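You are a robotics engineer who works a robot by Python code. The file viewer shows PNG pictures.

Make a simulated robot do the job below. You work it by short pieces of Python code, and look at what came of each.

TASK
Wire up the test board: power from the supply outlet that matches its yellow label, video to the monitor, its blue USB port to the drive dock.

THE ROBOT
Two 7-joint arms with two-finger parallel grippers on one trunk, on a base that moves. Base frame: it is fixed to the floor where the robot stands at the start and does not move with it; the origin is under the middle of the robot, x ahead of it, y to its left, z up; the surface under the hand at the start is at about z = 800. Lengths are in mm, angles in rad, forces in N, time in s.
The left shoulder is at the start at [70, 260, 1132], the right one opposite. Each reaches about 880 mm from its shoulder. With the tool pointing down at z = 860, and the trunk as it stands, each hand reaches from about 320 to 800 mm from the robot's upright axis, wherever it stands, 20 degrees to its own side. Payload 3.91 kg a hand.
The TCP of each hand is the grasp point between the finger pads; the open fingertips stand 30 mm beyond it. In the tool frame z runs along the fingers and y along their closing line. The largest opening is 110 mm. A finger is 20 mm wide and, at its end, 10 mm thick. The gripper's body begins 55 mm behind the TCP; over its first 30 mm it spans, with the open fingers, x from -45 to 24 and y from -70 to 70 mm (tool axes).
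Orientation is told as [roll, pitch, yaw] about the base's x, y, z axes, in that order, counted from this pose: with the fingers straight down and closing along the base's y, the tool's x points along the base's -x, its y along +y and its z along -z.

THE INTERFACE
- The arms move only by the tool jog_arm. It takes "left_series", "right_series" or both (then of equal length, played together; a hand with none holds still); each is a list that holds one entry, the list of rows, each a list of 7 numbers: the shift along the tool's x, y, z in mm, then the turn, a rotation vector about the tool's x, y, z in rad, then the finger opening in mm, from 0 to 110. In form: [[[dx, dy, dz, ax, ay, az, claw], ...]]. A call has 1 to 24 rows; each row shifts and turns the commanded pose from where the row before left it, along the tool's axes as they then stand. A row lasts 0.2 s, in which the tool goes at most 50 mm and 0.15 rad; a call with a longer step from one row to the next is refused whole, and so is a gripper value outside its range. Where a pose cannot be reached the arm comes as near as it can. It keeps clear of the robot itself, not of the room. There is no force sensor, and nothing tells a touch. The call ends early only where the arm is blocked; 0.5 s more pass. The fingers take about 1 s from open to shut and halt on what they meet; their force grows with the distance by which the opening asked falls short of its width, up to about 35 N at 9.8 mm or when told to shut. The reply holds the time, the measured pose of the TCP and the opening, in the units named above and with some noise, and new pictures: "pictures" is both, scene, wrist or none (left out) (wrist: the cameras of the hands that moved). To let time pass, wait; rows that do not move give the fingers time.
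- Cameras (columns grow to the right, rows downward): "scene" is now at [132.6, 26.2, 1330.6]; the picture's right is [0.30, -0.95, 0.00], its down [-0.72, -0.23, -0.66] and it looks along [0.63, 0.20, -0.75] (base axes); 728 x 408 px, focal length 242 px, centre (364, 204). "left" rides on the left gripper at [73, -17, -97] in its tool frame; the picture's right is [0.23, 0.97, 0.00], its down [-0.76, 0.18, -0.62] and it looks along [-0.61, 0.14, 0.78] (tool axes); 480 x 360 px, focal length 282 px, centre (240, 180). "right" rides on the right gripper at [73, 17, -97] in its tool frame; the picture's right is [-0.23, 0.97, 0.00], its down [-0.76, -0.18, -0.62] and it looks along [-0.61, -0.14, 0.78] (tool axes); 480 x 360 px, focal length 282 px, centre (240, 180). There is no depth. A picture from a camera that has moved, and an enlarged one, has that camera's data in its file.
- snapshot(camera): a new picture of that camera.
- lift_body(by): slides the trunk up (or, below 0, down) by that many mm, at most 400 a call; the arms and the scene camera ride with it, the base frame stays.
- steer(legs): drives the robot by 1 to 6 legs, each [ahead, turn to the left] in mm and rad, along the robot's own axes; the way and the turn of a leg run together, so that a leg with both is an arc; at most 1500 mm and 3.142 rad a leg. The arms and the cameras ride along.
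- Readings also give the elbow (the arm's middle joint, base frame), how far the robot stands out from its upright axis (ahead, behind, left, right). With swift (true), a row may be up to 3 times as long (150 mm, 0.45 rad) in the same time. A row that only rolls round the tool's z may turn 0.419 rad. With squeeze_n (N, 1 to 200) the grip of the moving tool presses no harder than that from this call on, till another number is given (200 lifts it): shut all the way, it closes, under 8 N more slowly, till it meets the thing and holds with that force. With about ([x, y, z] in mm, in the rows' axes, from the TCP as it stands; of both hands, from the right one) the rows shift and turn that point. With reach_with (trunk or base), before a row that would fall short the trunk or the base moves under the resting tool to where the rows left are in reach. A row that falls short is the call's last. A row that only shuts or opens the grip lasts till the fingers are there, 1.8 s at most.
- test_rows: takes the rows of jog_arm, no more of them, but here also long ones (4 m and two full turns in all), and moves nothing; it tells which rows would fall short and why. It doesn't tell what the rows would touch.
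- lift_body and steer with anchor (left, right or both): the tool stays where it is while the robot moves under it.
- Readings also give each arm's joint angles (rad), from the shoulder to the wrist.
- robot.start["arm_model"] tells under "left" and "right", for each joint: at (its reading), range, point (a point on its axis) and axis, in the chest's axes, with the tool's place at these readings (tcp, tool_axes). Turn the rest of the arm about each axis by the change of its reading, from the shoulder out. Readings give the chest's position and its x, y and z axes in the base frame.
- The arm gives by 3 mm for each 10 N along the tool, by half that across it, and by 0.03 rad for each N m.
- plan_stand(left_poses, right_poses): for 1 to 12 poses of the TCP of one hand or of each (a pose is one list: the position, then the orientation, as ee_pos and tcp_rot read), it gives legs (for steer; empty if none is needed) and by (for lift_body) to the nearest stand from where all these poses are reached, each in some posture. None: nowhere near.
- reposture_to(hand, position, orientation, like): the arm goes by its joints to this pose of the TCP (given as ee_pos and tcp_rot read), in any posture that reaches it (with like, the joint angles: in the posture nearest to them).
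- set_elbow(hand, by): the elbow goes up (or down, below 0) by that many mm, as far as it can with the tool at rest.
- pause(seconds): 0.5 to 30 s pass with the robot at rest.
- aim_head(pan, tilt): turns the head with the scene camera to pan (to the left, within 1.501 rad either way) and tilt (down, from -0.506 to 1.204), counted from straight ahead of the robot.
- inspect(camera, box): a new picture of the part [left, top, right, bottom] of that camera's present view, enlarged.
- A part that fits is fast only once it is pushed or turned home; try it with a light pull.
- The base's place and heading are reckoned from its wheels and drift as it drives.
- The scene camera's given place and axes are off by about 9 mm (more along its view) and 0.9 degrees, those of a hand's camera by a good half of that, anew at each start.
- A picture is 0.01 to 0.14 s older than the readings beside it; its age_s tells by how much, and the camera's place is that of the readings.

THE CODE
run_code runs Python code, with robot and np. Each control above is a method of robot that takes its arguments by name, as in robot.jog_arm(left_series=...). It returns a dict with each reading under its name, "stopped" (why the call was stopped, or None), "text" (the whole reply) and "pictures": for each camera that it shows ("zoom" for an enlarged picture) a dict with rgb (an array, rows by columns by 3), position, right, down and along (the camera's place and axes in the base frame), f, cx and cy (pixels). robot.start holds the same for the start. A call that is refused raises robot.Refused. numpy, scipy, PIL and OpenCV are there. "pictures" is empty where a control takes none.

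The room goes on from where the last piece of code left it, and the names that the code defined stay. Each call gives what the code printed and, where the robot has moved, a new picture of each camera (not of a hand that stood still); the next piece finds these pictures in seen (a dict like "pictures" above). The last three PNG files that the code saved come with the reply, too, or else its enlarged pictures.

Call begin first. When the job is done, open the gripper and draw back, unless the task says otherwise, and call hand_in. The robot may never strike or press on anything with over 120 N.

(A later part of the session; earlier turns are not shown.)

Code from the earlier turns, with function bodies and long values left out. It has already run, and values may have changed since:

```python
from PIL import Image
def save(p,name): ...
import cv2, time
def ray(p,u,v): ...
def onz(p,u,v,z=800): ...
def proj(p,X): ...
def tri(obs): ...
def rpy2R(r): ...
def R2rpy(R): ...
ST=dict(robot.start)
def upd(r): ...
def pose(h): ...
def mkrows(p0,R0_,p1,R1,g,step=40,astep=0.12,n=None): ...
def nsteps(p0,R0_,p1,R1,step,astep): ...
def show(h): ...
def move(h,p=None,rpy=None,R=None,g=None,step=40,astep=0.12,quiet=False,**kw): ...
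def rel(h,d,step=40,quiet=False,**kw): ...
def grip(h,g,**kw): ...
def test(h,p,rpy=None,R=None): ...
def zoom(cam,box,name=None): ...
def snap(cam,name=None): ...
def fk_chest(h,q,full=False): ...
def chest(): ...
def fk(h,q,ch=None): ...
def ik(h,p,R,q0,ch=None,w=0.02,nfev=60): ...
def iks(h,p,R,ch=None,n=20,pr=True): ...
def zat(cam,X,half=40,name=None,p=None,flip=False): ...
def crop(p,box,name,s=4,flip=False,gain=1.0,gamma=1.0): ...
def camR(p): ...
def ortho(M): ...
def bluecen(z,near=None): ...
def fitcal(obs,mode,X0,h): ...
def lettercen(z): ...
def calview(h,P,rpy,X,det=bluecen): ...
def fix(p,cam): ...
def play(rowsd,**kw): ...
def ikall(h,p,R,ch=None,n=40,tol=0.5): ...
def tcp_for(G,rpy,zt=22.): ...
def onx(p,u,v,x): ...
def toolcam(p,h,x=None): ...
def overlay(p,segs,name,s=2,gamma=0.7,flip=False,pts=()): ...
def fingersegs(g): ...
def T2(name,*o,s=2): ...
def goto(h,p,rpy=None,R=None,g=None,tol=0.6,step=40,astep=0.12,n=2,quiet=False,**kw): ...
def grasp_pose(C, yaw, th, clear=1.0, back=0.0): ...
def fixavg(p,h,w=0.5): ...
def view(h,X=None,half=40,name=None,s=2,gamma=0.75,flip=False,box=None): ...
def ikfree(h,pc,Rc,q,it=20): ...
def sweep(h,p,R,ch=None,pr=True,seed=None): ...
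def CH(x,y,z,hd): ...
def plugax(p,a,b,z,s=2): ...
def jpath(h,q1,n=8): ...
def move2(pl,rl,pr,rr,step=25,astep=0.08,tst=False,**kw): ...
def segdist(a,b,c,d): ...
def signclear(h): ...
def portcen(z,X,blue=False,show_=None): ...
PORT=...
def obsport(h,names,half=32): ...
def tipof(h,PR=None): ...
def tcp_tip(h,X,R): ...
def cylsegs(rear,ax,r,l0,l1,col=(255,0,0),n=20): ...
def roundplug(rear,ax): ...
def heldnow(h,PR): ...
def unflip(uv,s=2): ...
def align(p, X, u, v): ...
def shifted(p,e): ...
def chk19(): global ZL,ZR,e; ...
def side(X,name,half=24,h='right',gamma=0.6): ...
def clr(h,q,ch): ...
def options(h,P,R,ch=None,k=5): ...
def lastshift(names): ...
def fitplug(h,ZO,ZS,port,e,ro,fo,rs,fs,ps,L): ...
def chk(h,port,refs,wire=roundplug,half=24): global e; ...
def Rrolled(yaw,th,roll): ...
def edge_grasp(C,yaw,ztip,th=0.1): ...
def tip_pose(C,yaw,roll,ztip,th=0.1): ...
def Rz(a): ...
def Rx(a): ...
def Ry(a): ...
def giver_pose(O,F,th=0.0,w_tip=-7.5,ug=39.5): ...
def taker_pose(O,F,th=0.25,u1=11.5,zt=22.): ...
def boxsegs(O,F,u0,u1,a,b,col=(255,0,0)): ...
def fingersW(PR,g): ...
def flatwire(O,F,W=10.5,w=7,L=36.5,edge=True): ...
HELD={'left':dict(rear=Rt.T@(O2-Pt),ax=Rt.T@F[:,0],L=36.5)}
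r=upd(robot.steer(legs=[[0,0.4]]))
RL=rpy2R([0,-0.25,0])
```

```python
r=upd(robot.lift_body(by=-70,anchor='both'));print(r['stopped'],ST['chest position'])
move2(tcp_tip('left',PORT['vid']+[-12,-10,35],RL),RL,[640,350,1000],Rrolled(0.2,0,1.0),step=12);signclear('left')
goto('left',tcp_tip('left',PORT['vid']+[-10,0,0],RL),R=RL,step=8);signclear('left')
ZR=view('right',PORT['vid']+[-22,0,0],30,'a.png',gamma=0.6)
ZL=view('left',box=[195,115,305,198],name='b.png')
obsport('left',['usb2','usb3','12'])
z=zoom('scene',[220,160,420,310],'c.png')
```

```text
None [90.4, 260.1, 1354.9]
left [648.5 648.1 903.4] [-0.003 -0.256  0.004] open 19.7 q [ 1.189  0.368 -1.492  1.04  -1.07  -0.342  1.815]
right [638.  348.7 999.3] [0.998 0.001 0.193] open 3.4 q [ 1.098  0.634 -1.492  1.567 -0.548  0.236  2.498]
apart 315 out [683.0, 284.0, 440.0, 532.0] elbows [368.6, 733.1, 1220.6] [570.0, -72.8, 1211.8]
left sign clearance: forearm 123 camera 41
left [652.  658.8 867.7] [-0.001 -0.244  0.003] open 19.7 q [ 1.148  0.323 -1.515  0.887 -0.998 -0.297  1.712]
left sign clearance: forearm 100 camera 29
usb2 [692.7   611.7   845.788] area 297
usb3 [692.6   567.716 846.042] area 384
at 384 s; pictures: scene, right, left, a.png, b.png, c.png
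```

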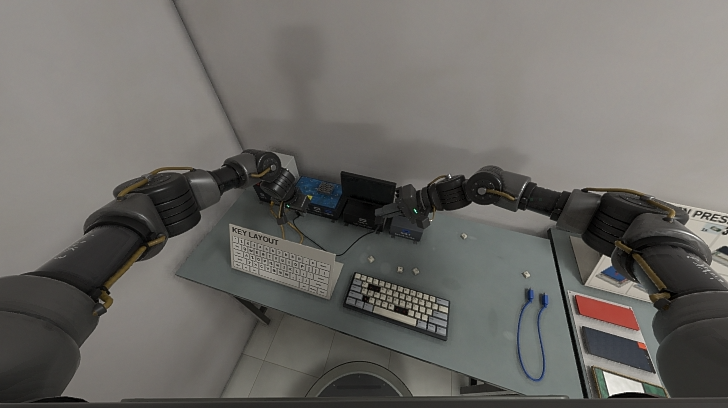

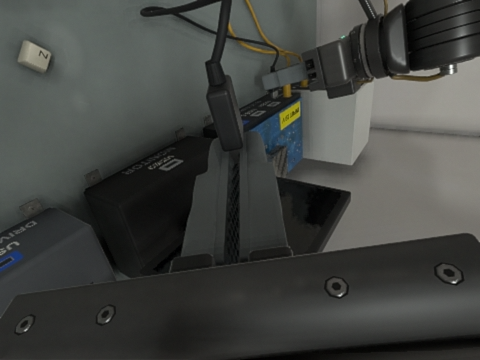

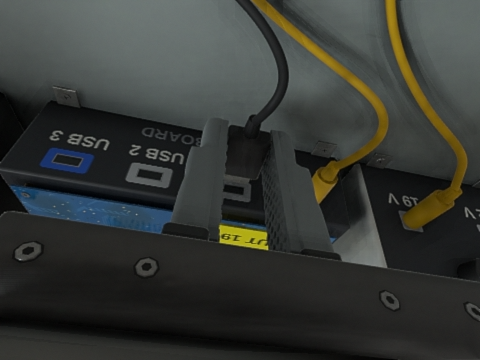

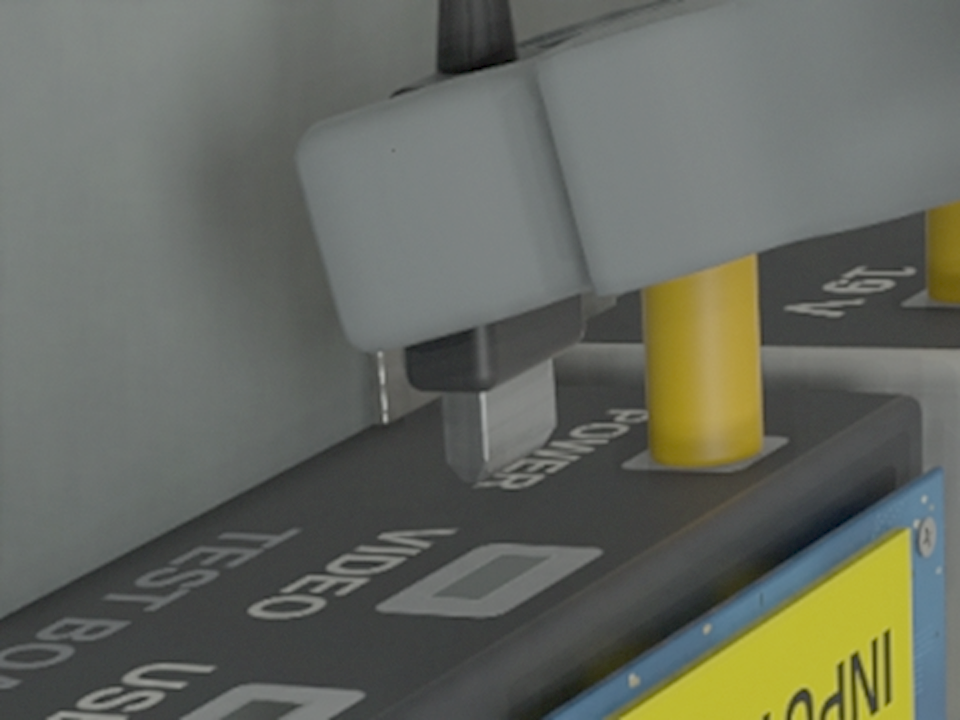

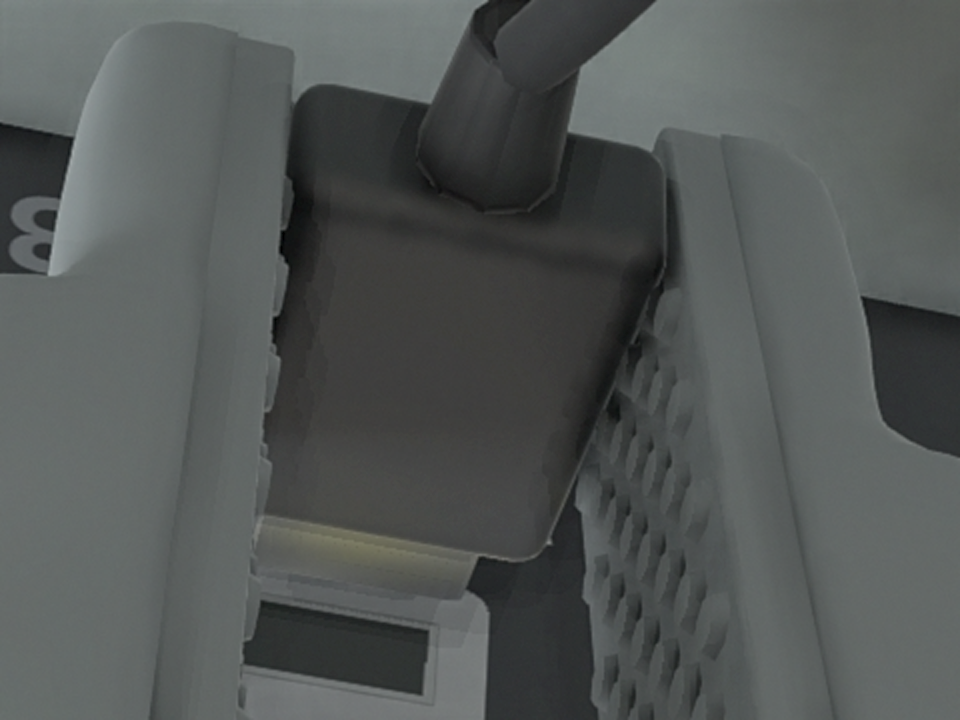

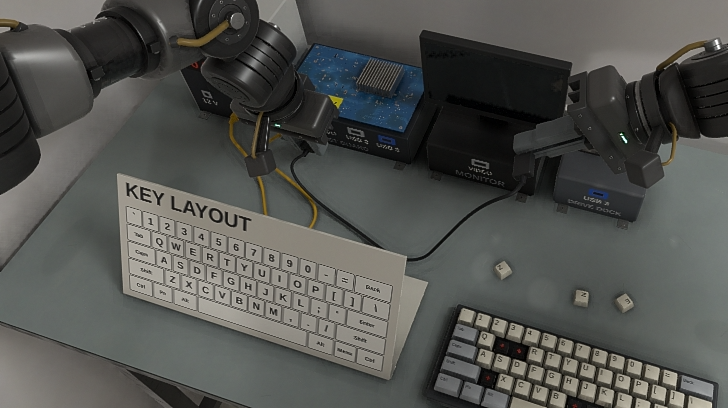

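```python
def heldF(h,PR,e=0):
    P,R=PR;H=HELD[h];u=H['ax']/np.linalg.norm(H['ax']);w=np.array([0,1.,0]);w=w-u*(w@u);w/=np.linalg.norm(w)
    return P+R@H['rear']+e,R@np.array([u,w,np.cross(u,w)]).T
def portwire(X,a,b): return [s for s in boxsegs(X,np.eye(3),0,0.001,a,b,(0,255,0))]
e=lastshift(['usb2']);print(e)
ZLa=shifted(ZL,e);ZRa=align(ZR,PORT['vid'],491/2,580/2);print(ZRa['shift'])
print([onx(ZLa,u/2,v/2,692.7)-PORT['vid'] for u,v in((429,629),(422,695))])
O,F=heldF('left',ZL['tcp'],e);print(O+F[:,0]*36.5-PORT['vid'],F)
overlay(ZLa,flatwire(O,F,edge=False)+portwire(PORT['vid'],7.4,2.65),'a.png',gamma=0.6)
overlay(ZRa,flatwire(O,F,edge=False)+portwire(PORT['vid'],7.4,2.65),'b.png',gamma=0.6)
```

```text
[0.    0.6   1.212]
[ 1.327 -0.04   0.63 ]
[array([ 0.   ,  7.66 , -3.509]), array([0.   , 7.468, 2.127])]
[-10.133   0.183   0.543] [[ 1.    -0.003  0.006]
 [ 0.003  1.     0.   ]
 [-0.006 -0.     1.   ]]
at 384 s; pictures: a.png, b.png
```

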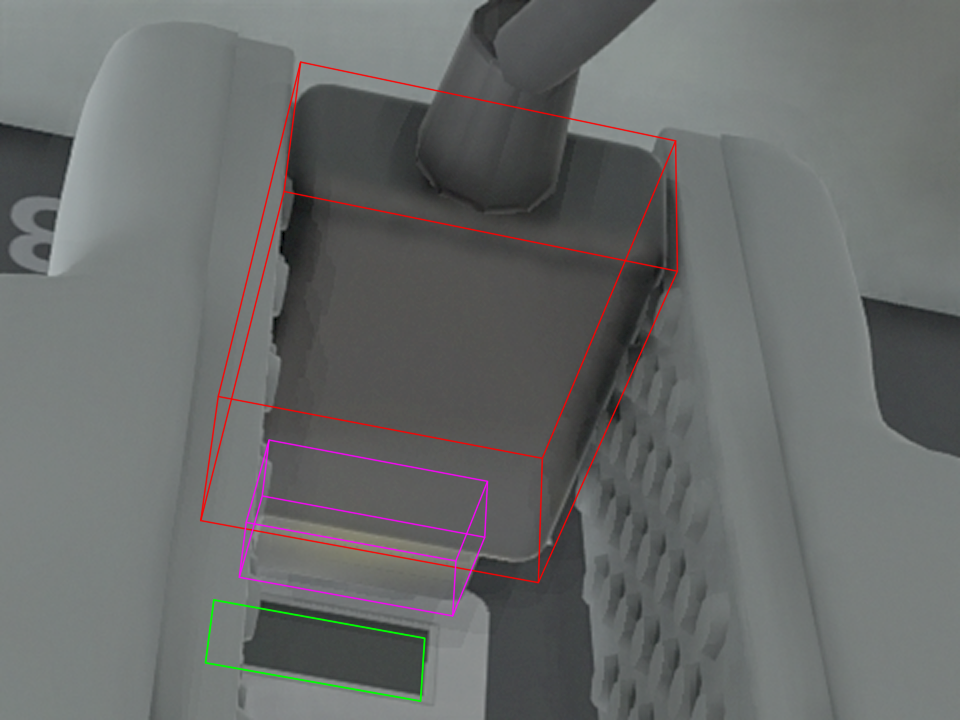

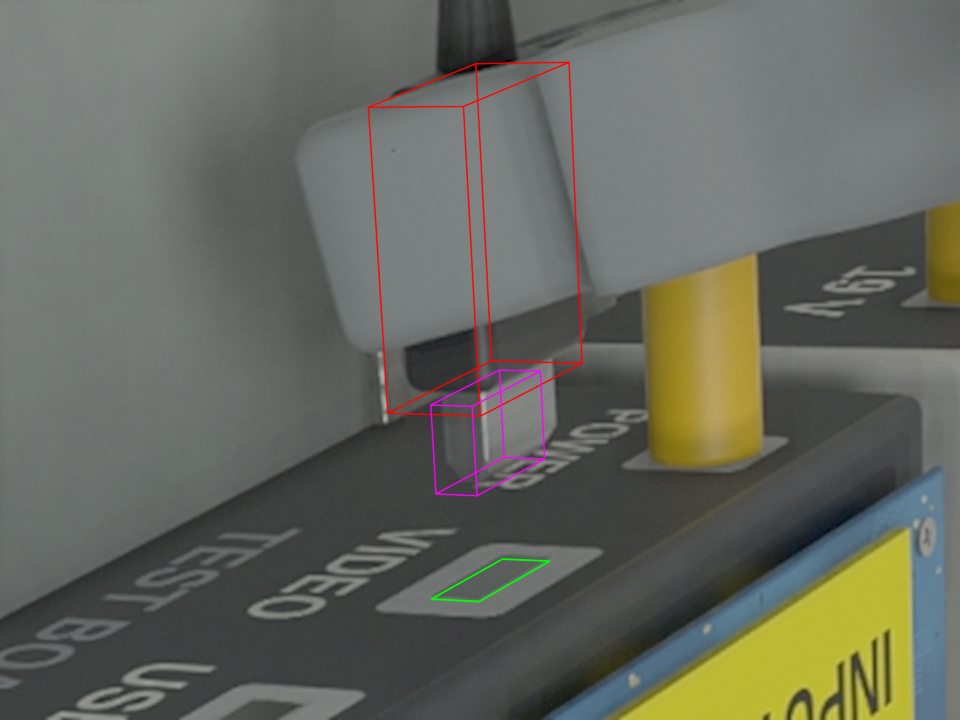

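```python
ZLb=align(ZL,PORT['vid']+[0,7.5,0],425.5/2,662/2)
X,res=tri([(ZLb,463/2,598/2),(ZRa,556/2,430/2)]);print(X-PORT['vid'],res,ZLb['shift'])
O,F=heldF('left',ZL['tcp'],ZLb['shift']);F2=F@Ry(-0.008)
O2=X-F2@[35.3,7,2.25];print('moved',O2-O)
P,R=ZL['tcp'];HELD['left']=dict(rear=R.T@(O2-ZLb['shift']-P),ax=R.T@F2[:,0],L=37.0);print(HELD['left'])
print('tip-port',O2+37*F2[:,0]-PORT['vid'])
overlay(ZLb,flatwire(O2,F2,W=10,L=35.3,edge=False)+portwire(PORT['vid'],7.5,2.75),'b.png',gamma=0.6)
overlay(ZRa,flatwire(O2,F2,W=10,L=35.3,edge=False)+portwire(PORT['vid'],7.5,2.75),'c.png',gamma=0.6)
d=PORT['vid']+[-2.5,0,0]-(O2+37*F2[:,0]);print(d)
rel('left',d,step=3)
ZR=view('right',PORT['vid']+[-10,0,0],20,gamma=0.6)
ZL=view('left',box=[205,150,285,210])
def duo(a,b,name,gamma=0.6):
    im=np.hstack([np.array(a['rgb']),np.array(b['rgb'])]);im=cv2.resize(im,None,fx=2,fy=2,interpolation=cv2.INTER_CUBIC)
    Image.fromarray((255*(im/255.)**gamma).astype(np.uint8)).save(name)
duo(ZL,ZR,'a.png')
```

```text
[-13.037   7.111   4.211] [array([0.038, 0.366]), array([-0.202, -0.121])] [0.807 0.694 1.279]
moved [-2.487 -0.163  1.063]
{'rear': array([13.3  , -0.156, 17.523]), 'ax': array([-0.971,  0.   ,  0.24 ]), 'L': 37.0}
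tip-port [-11.312   0.116   1.966]
[ 8.812 -0.116 -1.966]
left [659.7 658.4 866.5] [-0.001 -0.244  0.003] open 19.7 q [ 1.152  0.29  -1.522  0.815 -0.986 -0.272  1.682]
at 386 s; pictures: scene, left, b.png, c.png, a.png
```

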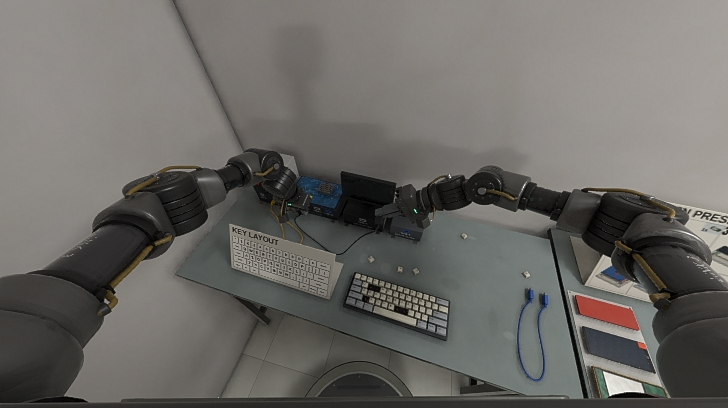

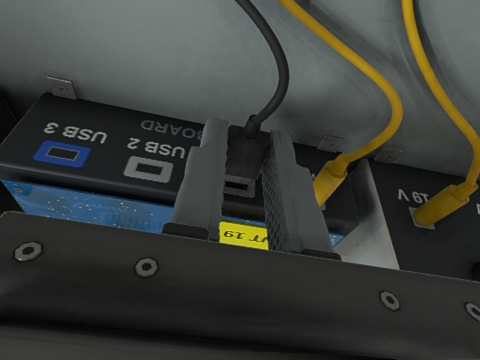

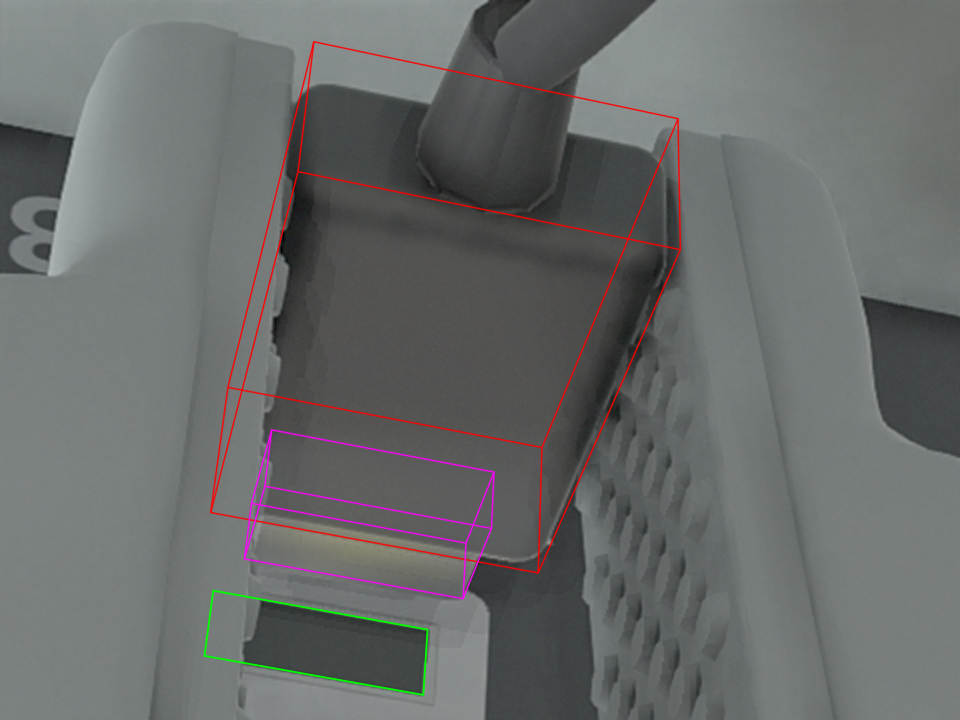

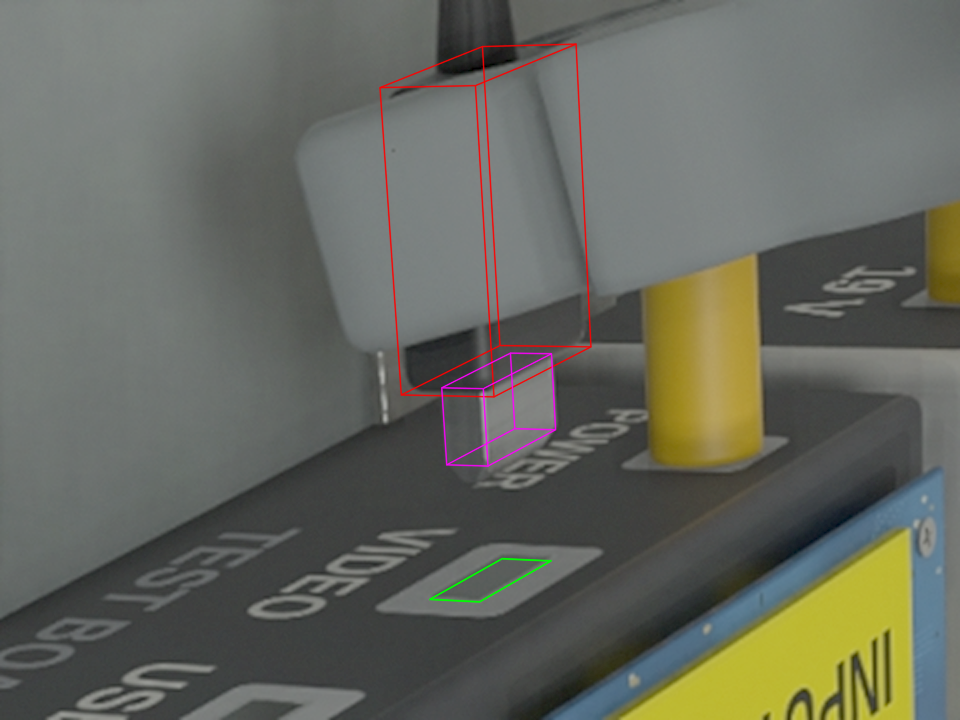

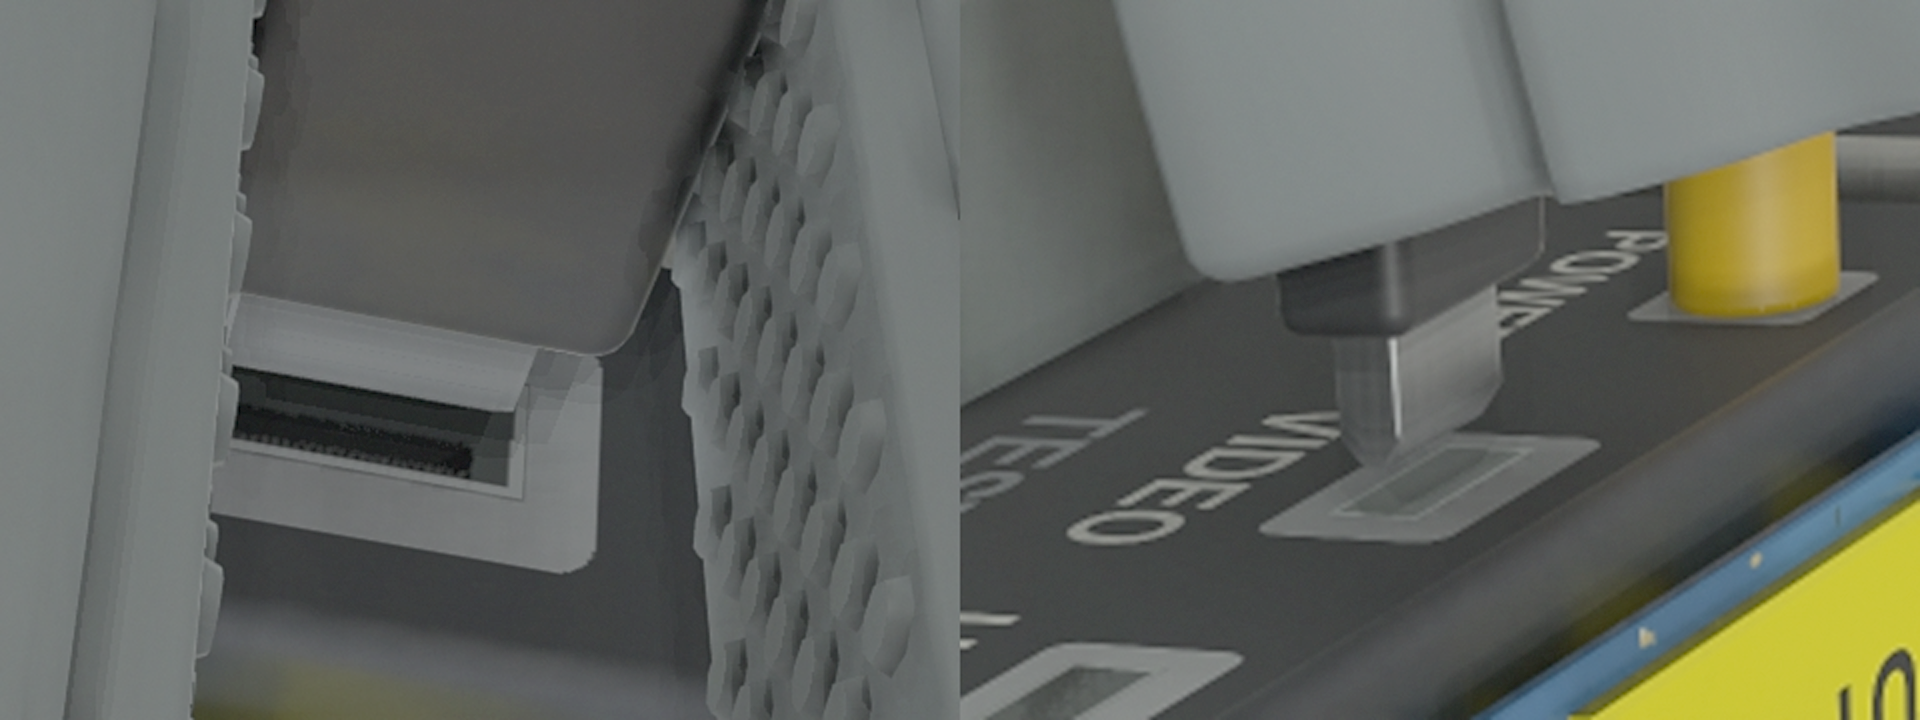

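```python
def offs(port,ZL,pc,bc,ZR,pr,br,hw=7.5,hh=2.75,bw=7.0,bh=2.25):
    a=align(ZL,PORT[port]+[0,hw,hh],pc[0]/2,pc[1]/2);b=align(ZR,PORT[port],pr[0]/2,pr[1]/2)
    X,res=tri([(a,bc[0]/2,bc[1]/2),(b,br[0]/2,br[1]/2)])
    d=X-PORT[port]-[-1.7,bw,bh];print('tip-port',d,'res',np.abs(res).max());return d
d=offs('vid',ZL,(507,487),(514,413),ZR,(472,487),(542,382))
```

```text
tip-port [-3.51  -0.482 -0.021] res 1.6994342605875943
at 386 s; pictures: none, as the robot has not moved
```

```python
def both(port,name):
    global ZL,ZR
    ZR=view('right',PORT[port]+[-10,0,0],20);ZL=view('left',box=[205,150,285,210]);duo(ZL,ZR,name)
rel('left',[1.5,0.45,0],step=2)
rel('left',[6,0,0],step=1.5);both('vid','a.png')
```

```text
left [662.7 660.  865.9] [-0.001 -0.244  0.003] open 19.7 q [ 1.154  0.283 -1.524  0.798 -0.984 -0.265  1.674]
left [667.  660.3 866.7] [-0.002 -0.242  0.002] open 19.7 q [ 1.161  0.257 -1.527  0.738 -0.983 -0.241  1.648]
at 387 s; pictures: scene, left, a.png
```

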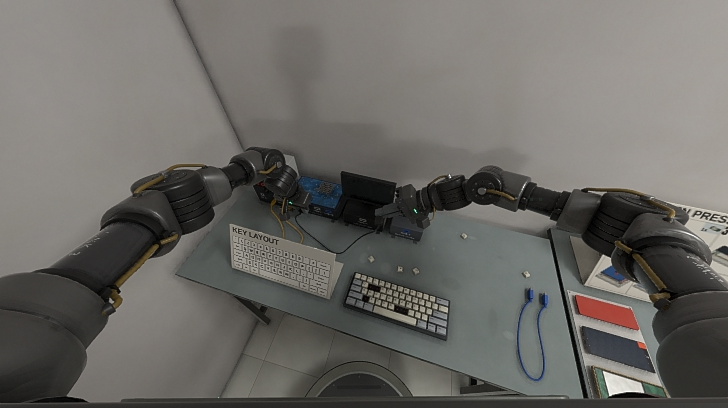

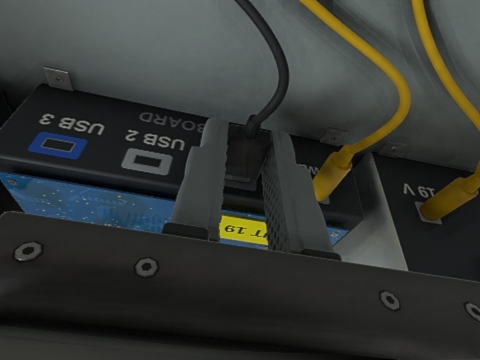

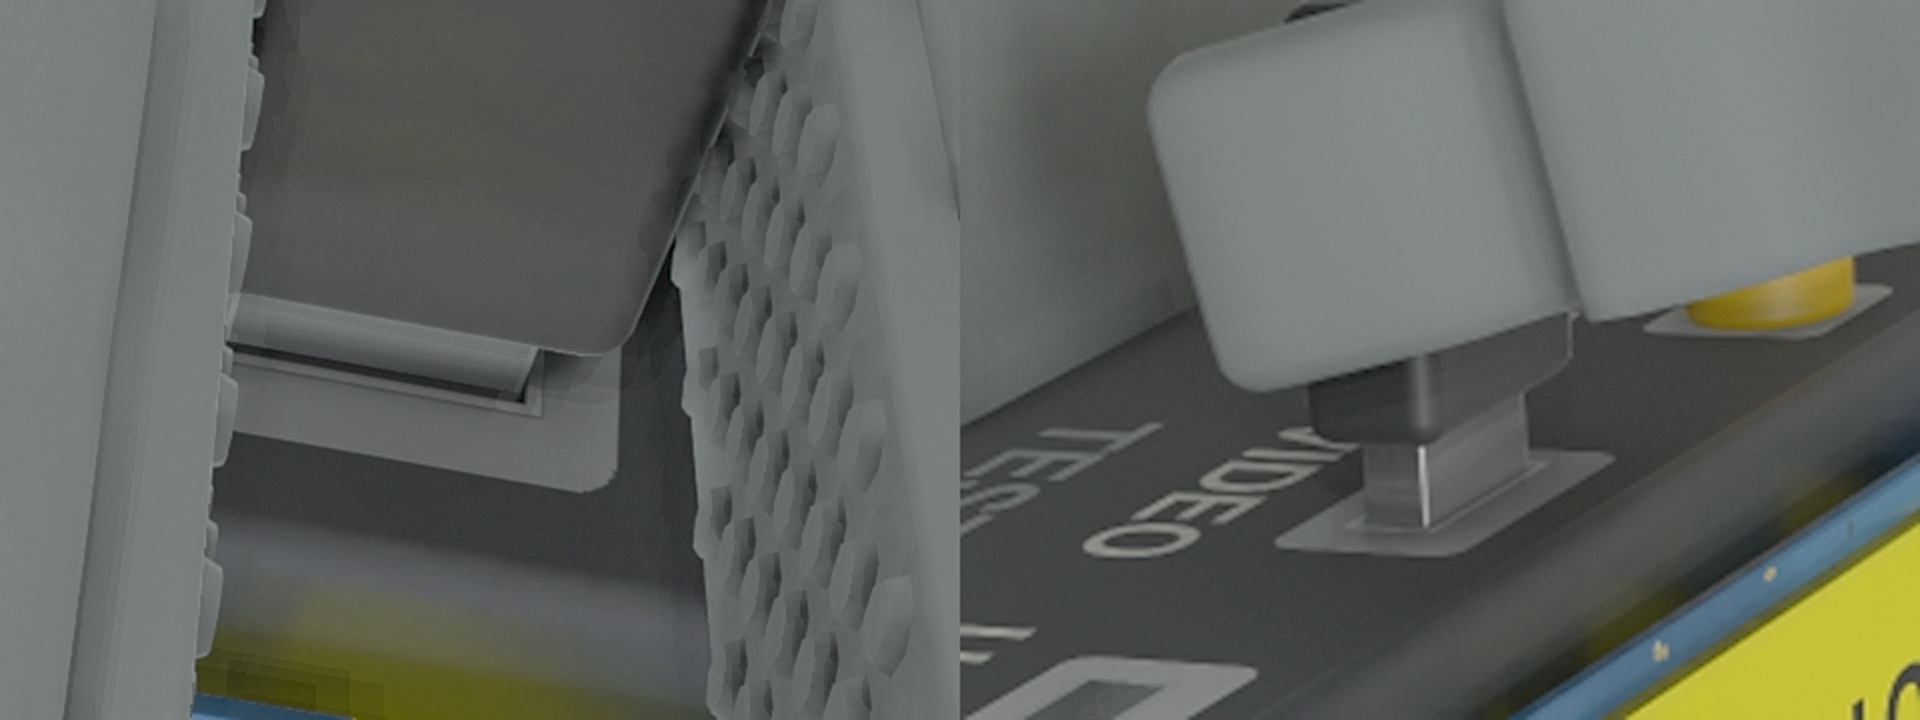

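```python
rel('left',[6,0,-0.2],step=1.5);both('vid','a.png')
rel('left',[3.5,0,-0.2],step=1.2);both('vid','b.png')
```

```text
left [671.9 659.1 865.2] [ 0.001 -0.24   0.003] open 19.7 q [ 1.166  0.225 -1.534  0.674 -0.979 -0.218  1.623]
left [672.4 659.2 865.3] [-0.001 -0.234  0.002] open 19.7 q [ 1.168  0.209 -1.538  0.639 -0.983 -0.204  1.611]
at 389 s; pictures: scene, left, a.png, b.png
```

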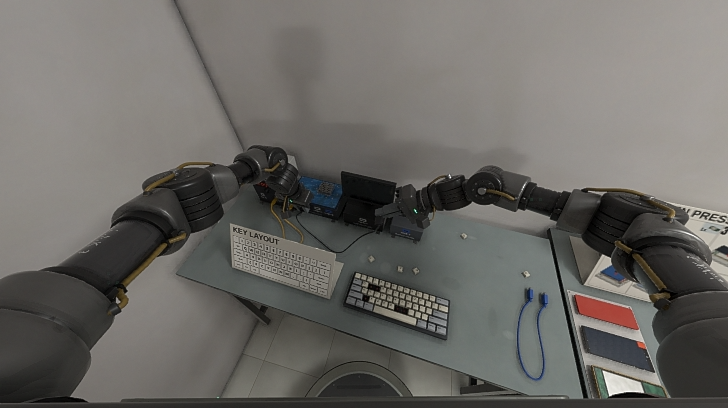

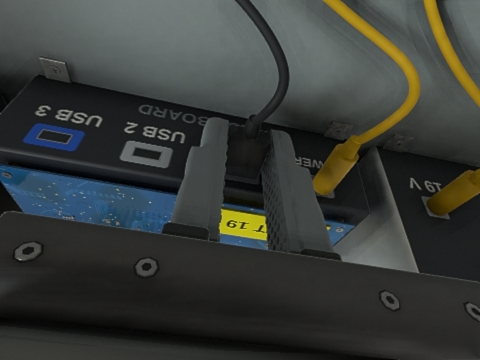

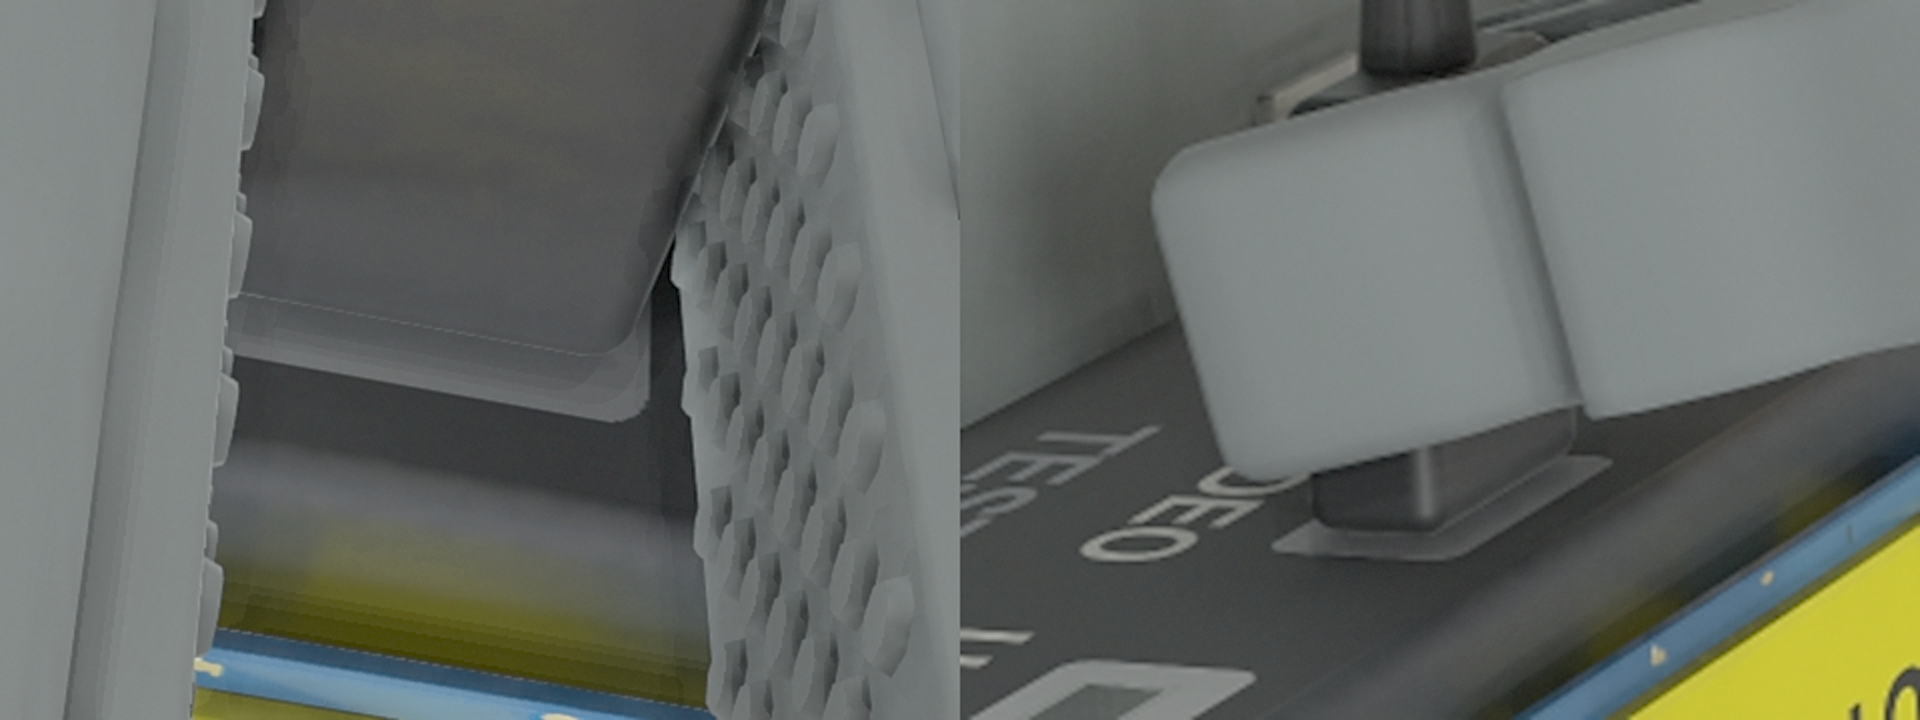

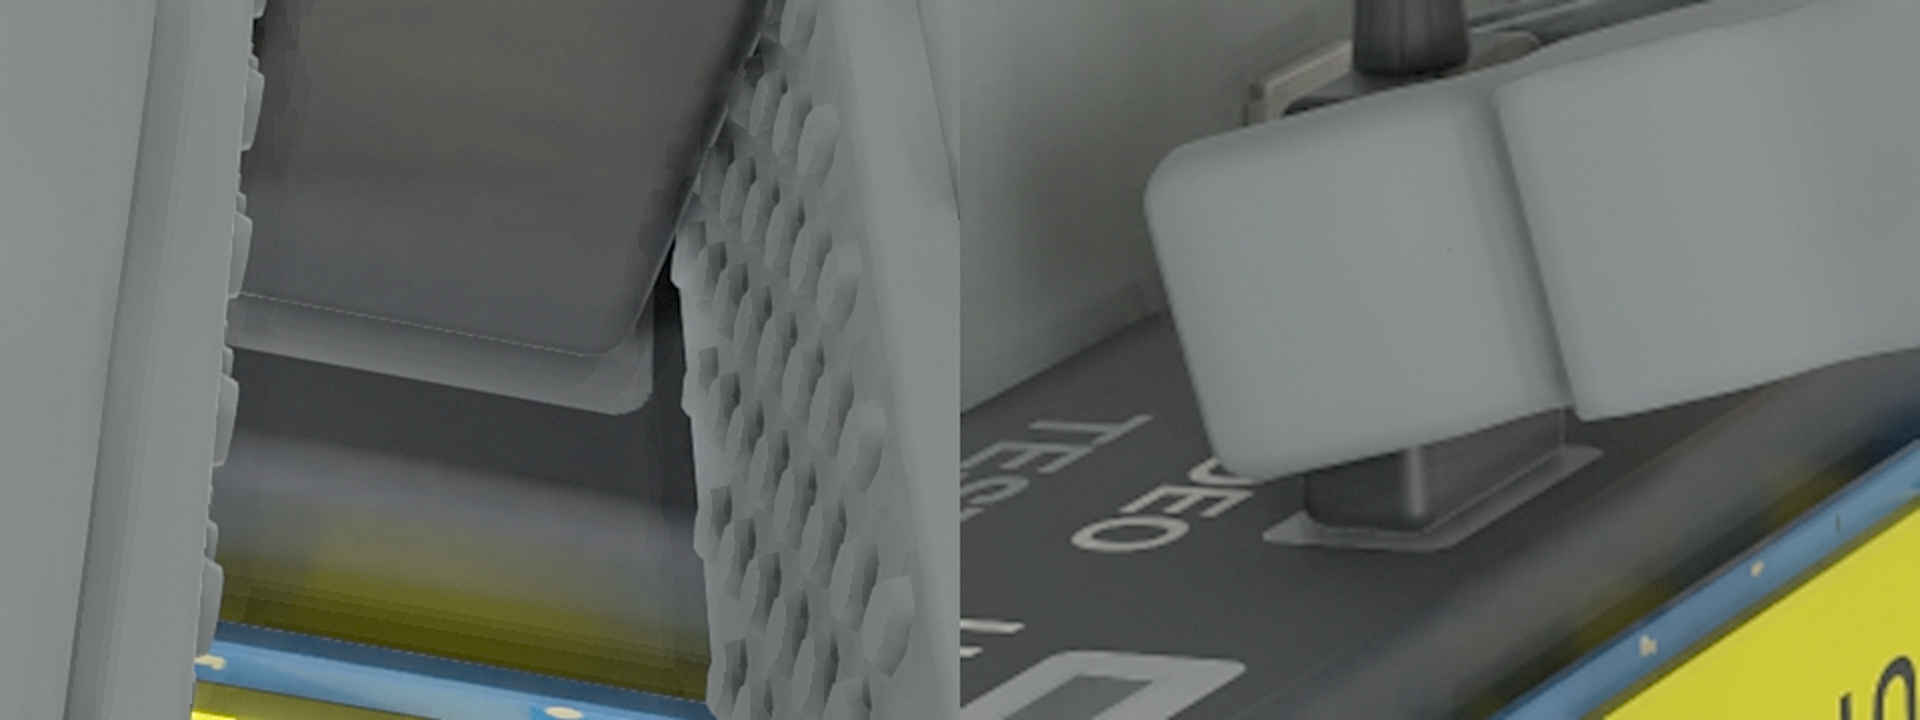

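```python
rel('left',[1.5,0,0],step=1.5);A_=view('left',box=[205,150,285,210])
rel('left',[-5.8,0,0],step=2)
rel('left',[-1.5,0,0],step=1.5);B_=view('left',box=[205,150,285,210]);duo(A_,B_,'a.png')
rel('left',[1.5,0,0],step=1.5)
grip('left',28)
rel('left',[-6,0,22],step=7);signclear('left')
rel('left',[-10,-20,50],step=15);signclear('left')
ZR=view('right',PORT['vid']+[-15,0,0],28);ZL=view('left',PORT['vid']+[-10,15,0],70);duo(ZL,ZR,'b.png')
```

```text
left [672.6 659.9 867.3] [ 0.003 -0.233  0.002] open 19.7 q [ 1.169  0.204 -1.538  0.627 -0.986 -0.201  1.607]
left [672.4 659.9 867.1] [ 0.004 -0.24   0.001] open 19.7 q [ 1.164  0.232 -1.529  0.689 -0.981 -0.23   1.63 ]
left [672.3 659.9 867. ] [ 0.001 -0.244  0.002] open 19.7 q [ 1.162  0.237 -1.527  0.7   -0.977 -0.232  1.632]
left [672.3 659.9 867. ] [ 0.001 -0.244  0.003] open 19.7 q [ 1.162  0.232 -1.527  0.689 -0.977 -0.229  1.627]
left [674.1 659.6 866.1] [ 0.001 -0.244  0.002] open 27.9 q [ 1.162  0.23  -1.529  0.681 -0.976 -0.227  1.623]
left [668.4 659.1 887.4] [ 0.001 -0.244  0.003] open 27.9 q [ 1.183  0.283 -1.497  0.808 -1.03  -0.278  1.684]
left sign clearance: forearm 124 camera 51
left [658.4 638.1 935.4] [ 0.001 -0.244  0.002] open 27.9 q [ 1.25   0.346 -1.48   1.059 -1.162 -0.337  1.878]
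left sign clearance: forearm 155 camera 74
at 395 s; pictures: scene, left, a.png, b.png
```

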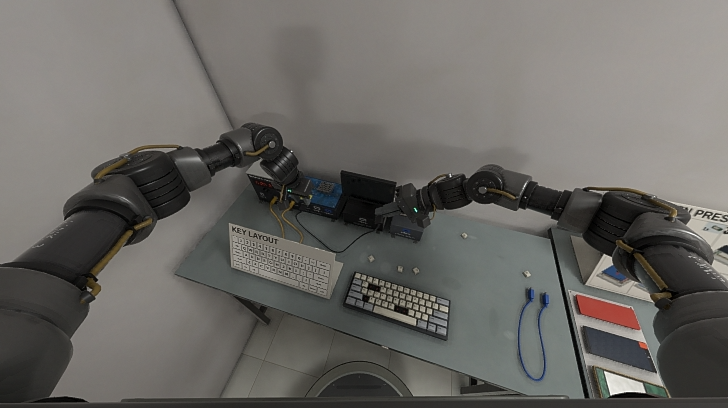

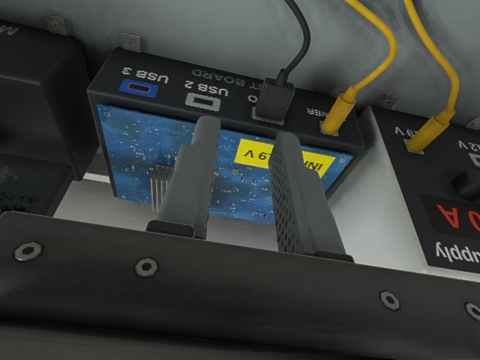

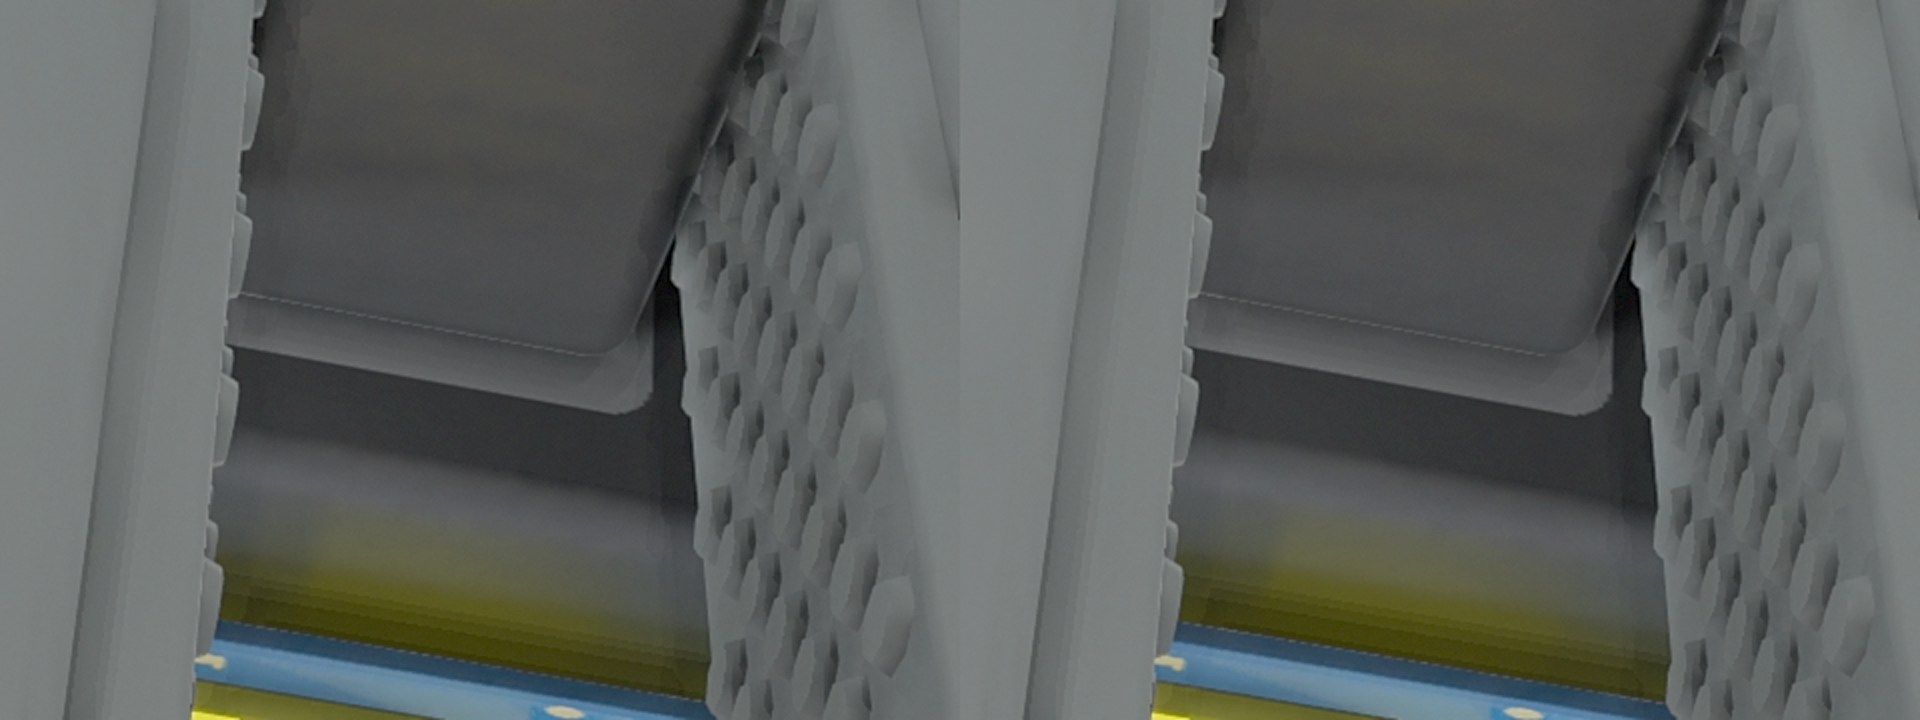

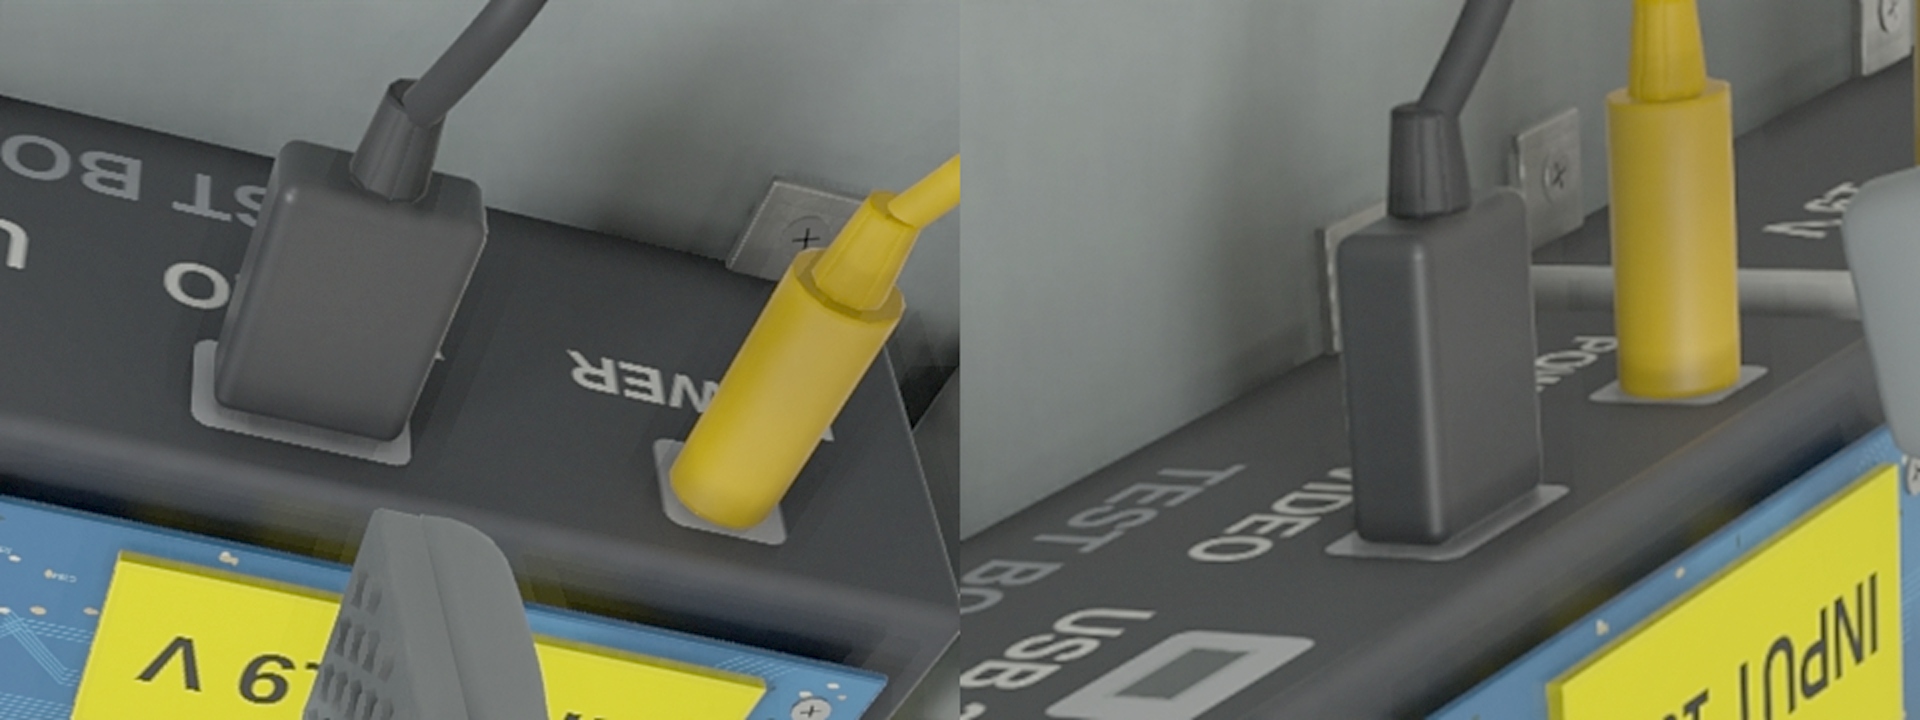

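```python
r=upd(robot.lift_body(by=55,anchor='right'));print(r['stopped'],ST['chest position']);show('left')
O=np.array([598,390,980.]);F=Rz(0.15)@Rx(0.785)
Pg,Rg=giver_pose(O,F);Pt,Rt=taker_pose(O,F)
sweep('right',Pg,Rg);sweep('left',Pt,Rt);sweep('left',Pt-70*Rt[:,2],Rt)
goto('right',Pg,R=Rg,step=15,astep=0.08)
move('left',[625,590,1030],R2rpy(Rt)*[0.6,1,1],g=42)
test('left',Pt-70*Rt[:,2],R=Rt);test('left',Pt,R=Rt)
z=zoom('scene',[240,160,440,310],'c.png')
```

```text
None [90.2, 259.6, 1404.1]
left [658.9 638.4 989.7] [ 0.001 -0.244  0.002] open 27.9 q [ 1.255  0.346 -1.485  1.061 -1.162 -0.332  1.881]
    q3 -0.37..-2.37 q7 2.0..3.0 m0.60
    q3 -0.30..-2.52 q7 1.8..2.9 m0.72
    q3 -0.54..-2.49 q7 2.1..2.8 m0.63
right [639.4 379.3 997.4] [0.783 0.002 0.146] open 3.4 q [ 1.133  0.478 -1.576  1.45  -0.637  0.063  2.55 ]
left [ 625.8  590.  1030.9] [-0.483 -0.178  0.328] open 41.6 q [ 1.119  0.518 -1.204  1.344 -1.145 -0.147  2.183]
every row is in reach
every row is in reach
at 401 s; pictures: scene, right, left, c.png
```

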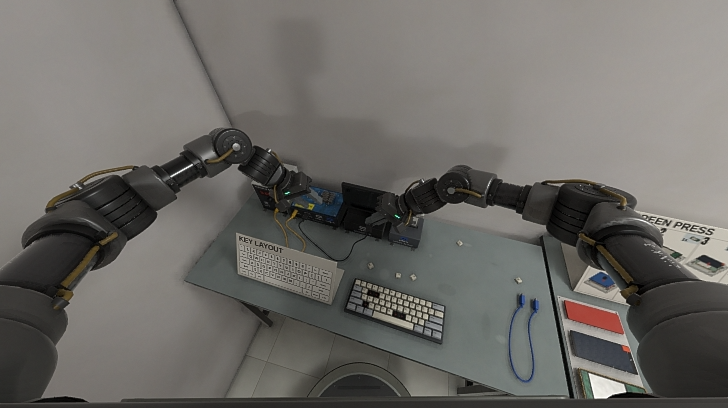

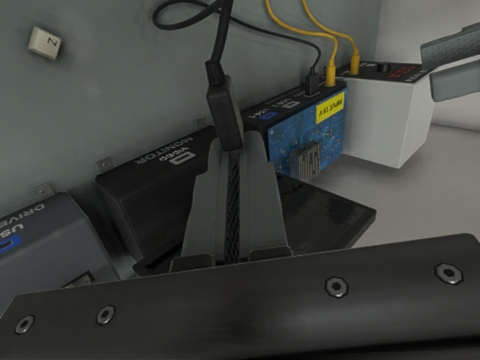

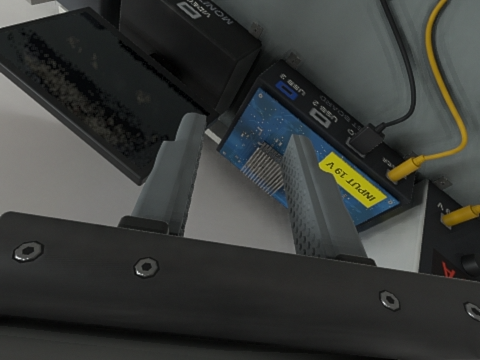

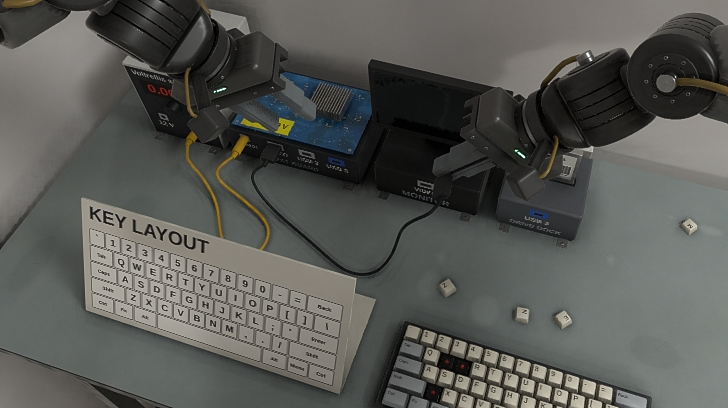

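```python
O2=O+F@[0,0,2.0];Pt,Rt=taker_pose(O2,F,u1=11.0)
move('left',Pt-70*Rt[:,2],R=Rt,step=25,astep=0.08)
goto('left',Pt-30*Rt[:,2],R=Rt,step=12)
HL=view('left',O2+F@[18,0,0],60);overlay(HL,flatwire(O2,F,W=10),'a.png')
HR=view('right',O2+F@[14,12,0],80);overlay(HR,flatwire(O2,F,W=10)+fingersW(HL['tcp'],42),'b.png')
```

```text
left [ 575.1  448.3 1042.1] [-0.8   -0.177  0.334] open 41.6 q [ 0.894  0.499 -1.11   1.693 -0.941 -0.206  2.309]
left [ 588.6  424.2 1016.6] [-0.803 -0.166  0.326] open 41.6 q [ 0.876  0.415 -1.138  1.573 -0.904 -0.208  2.239]
at 405 s; pictures: scene, left, a.png, b.png
```

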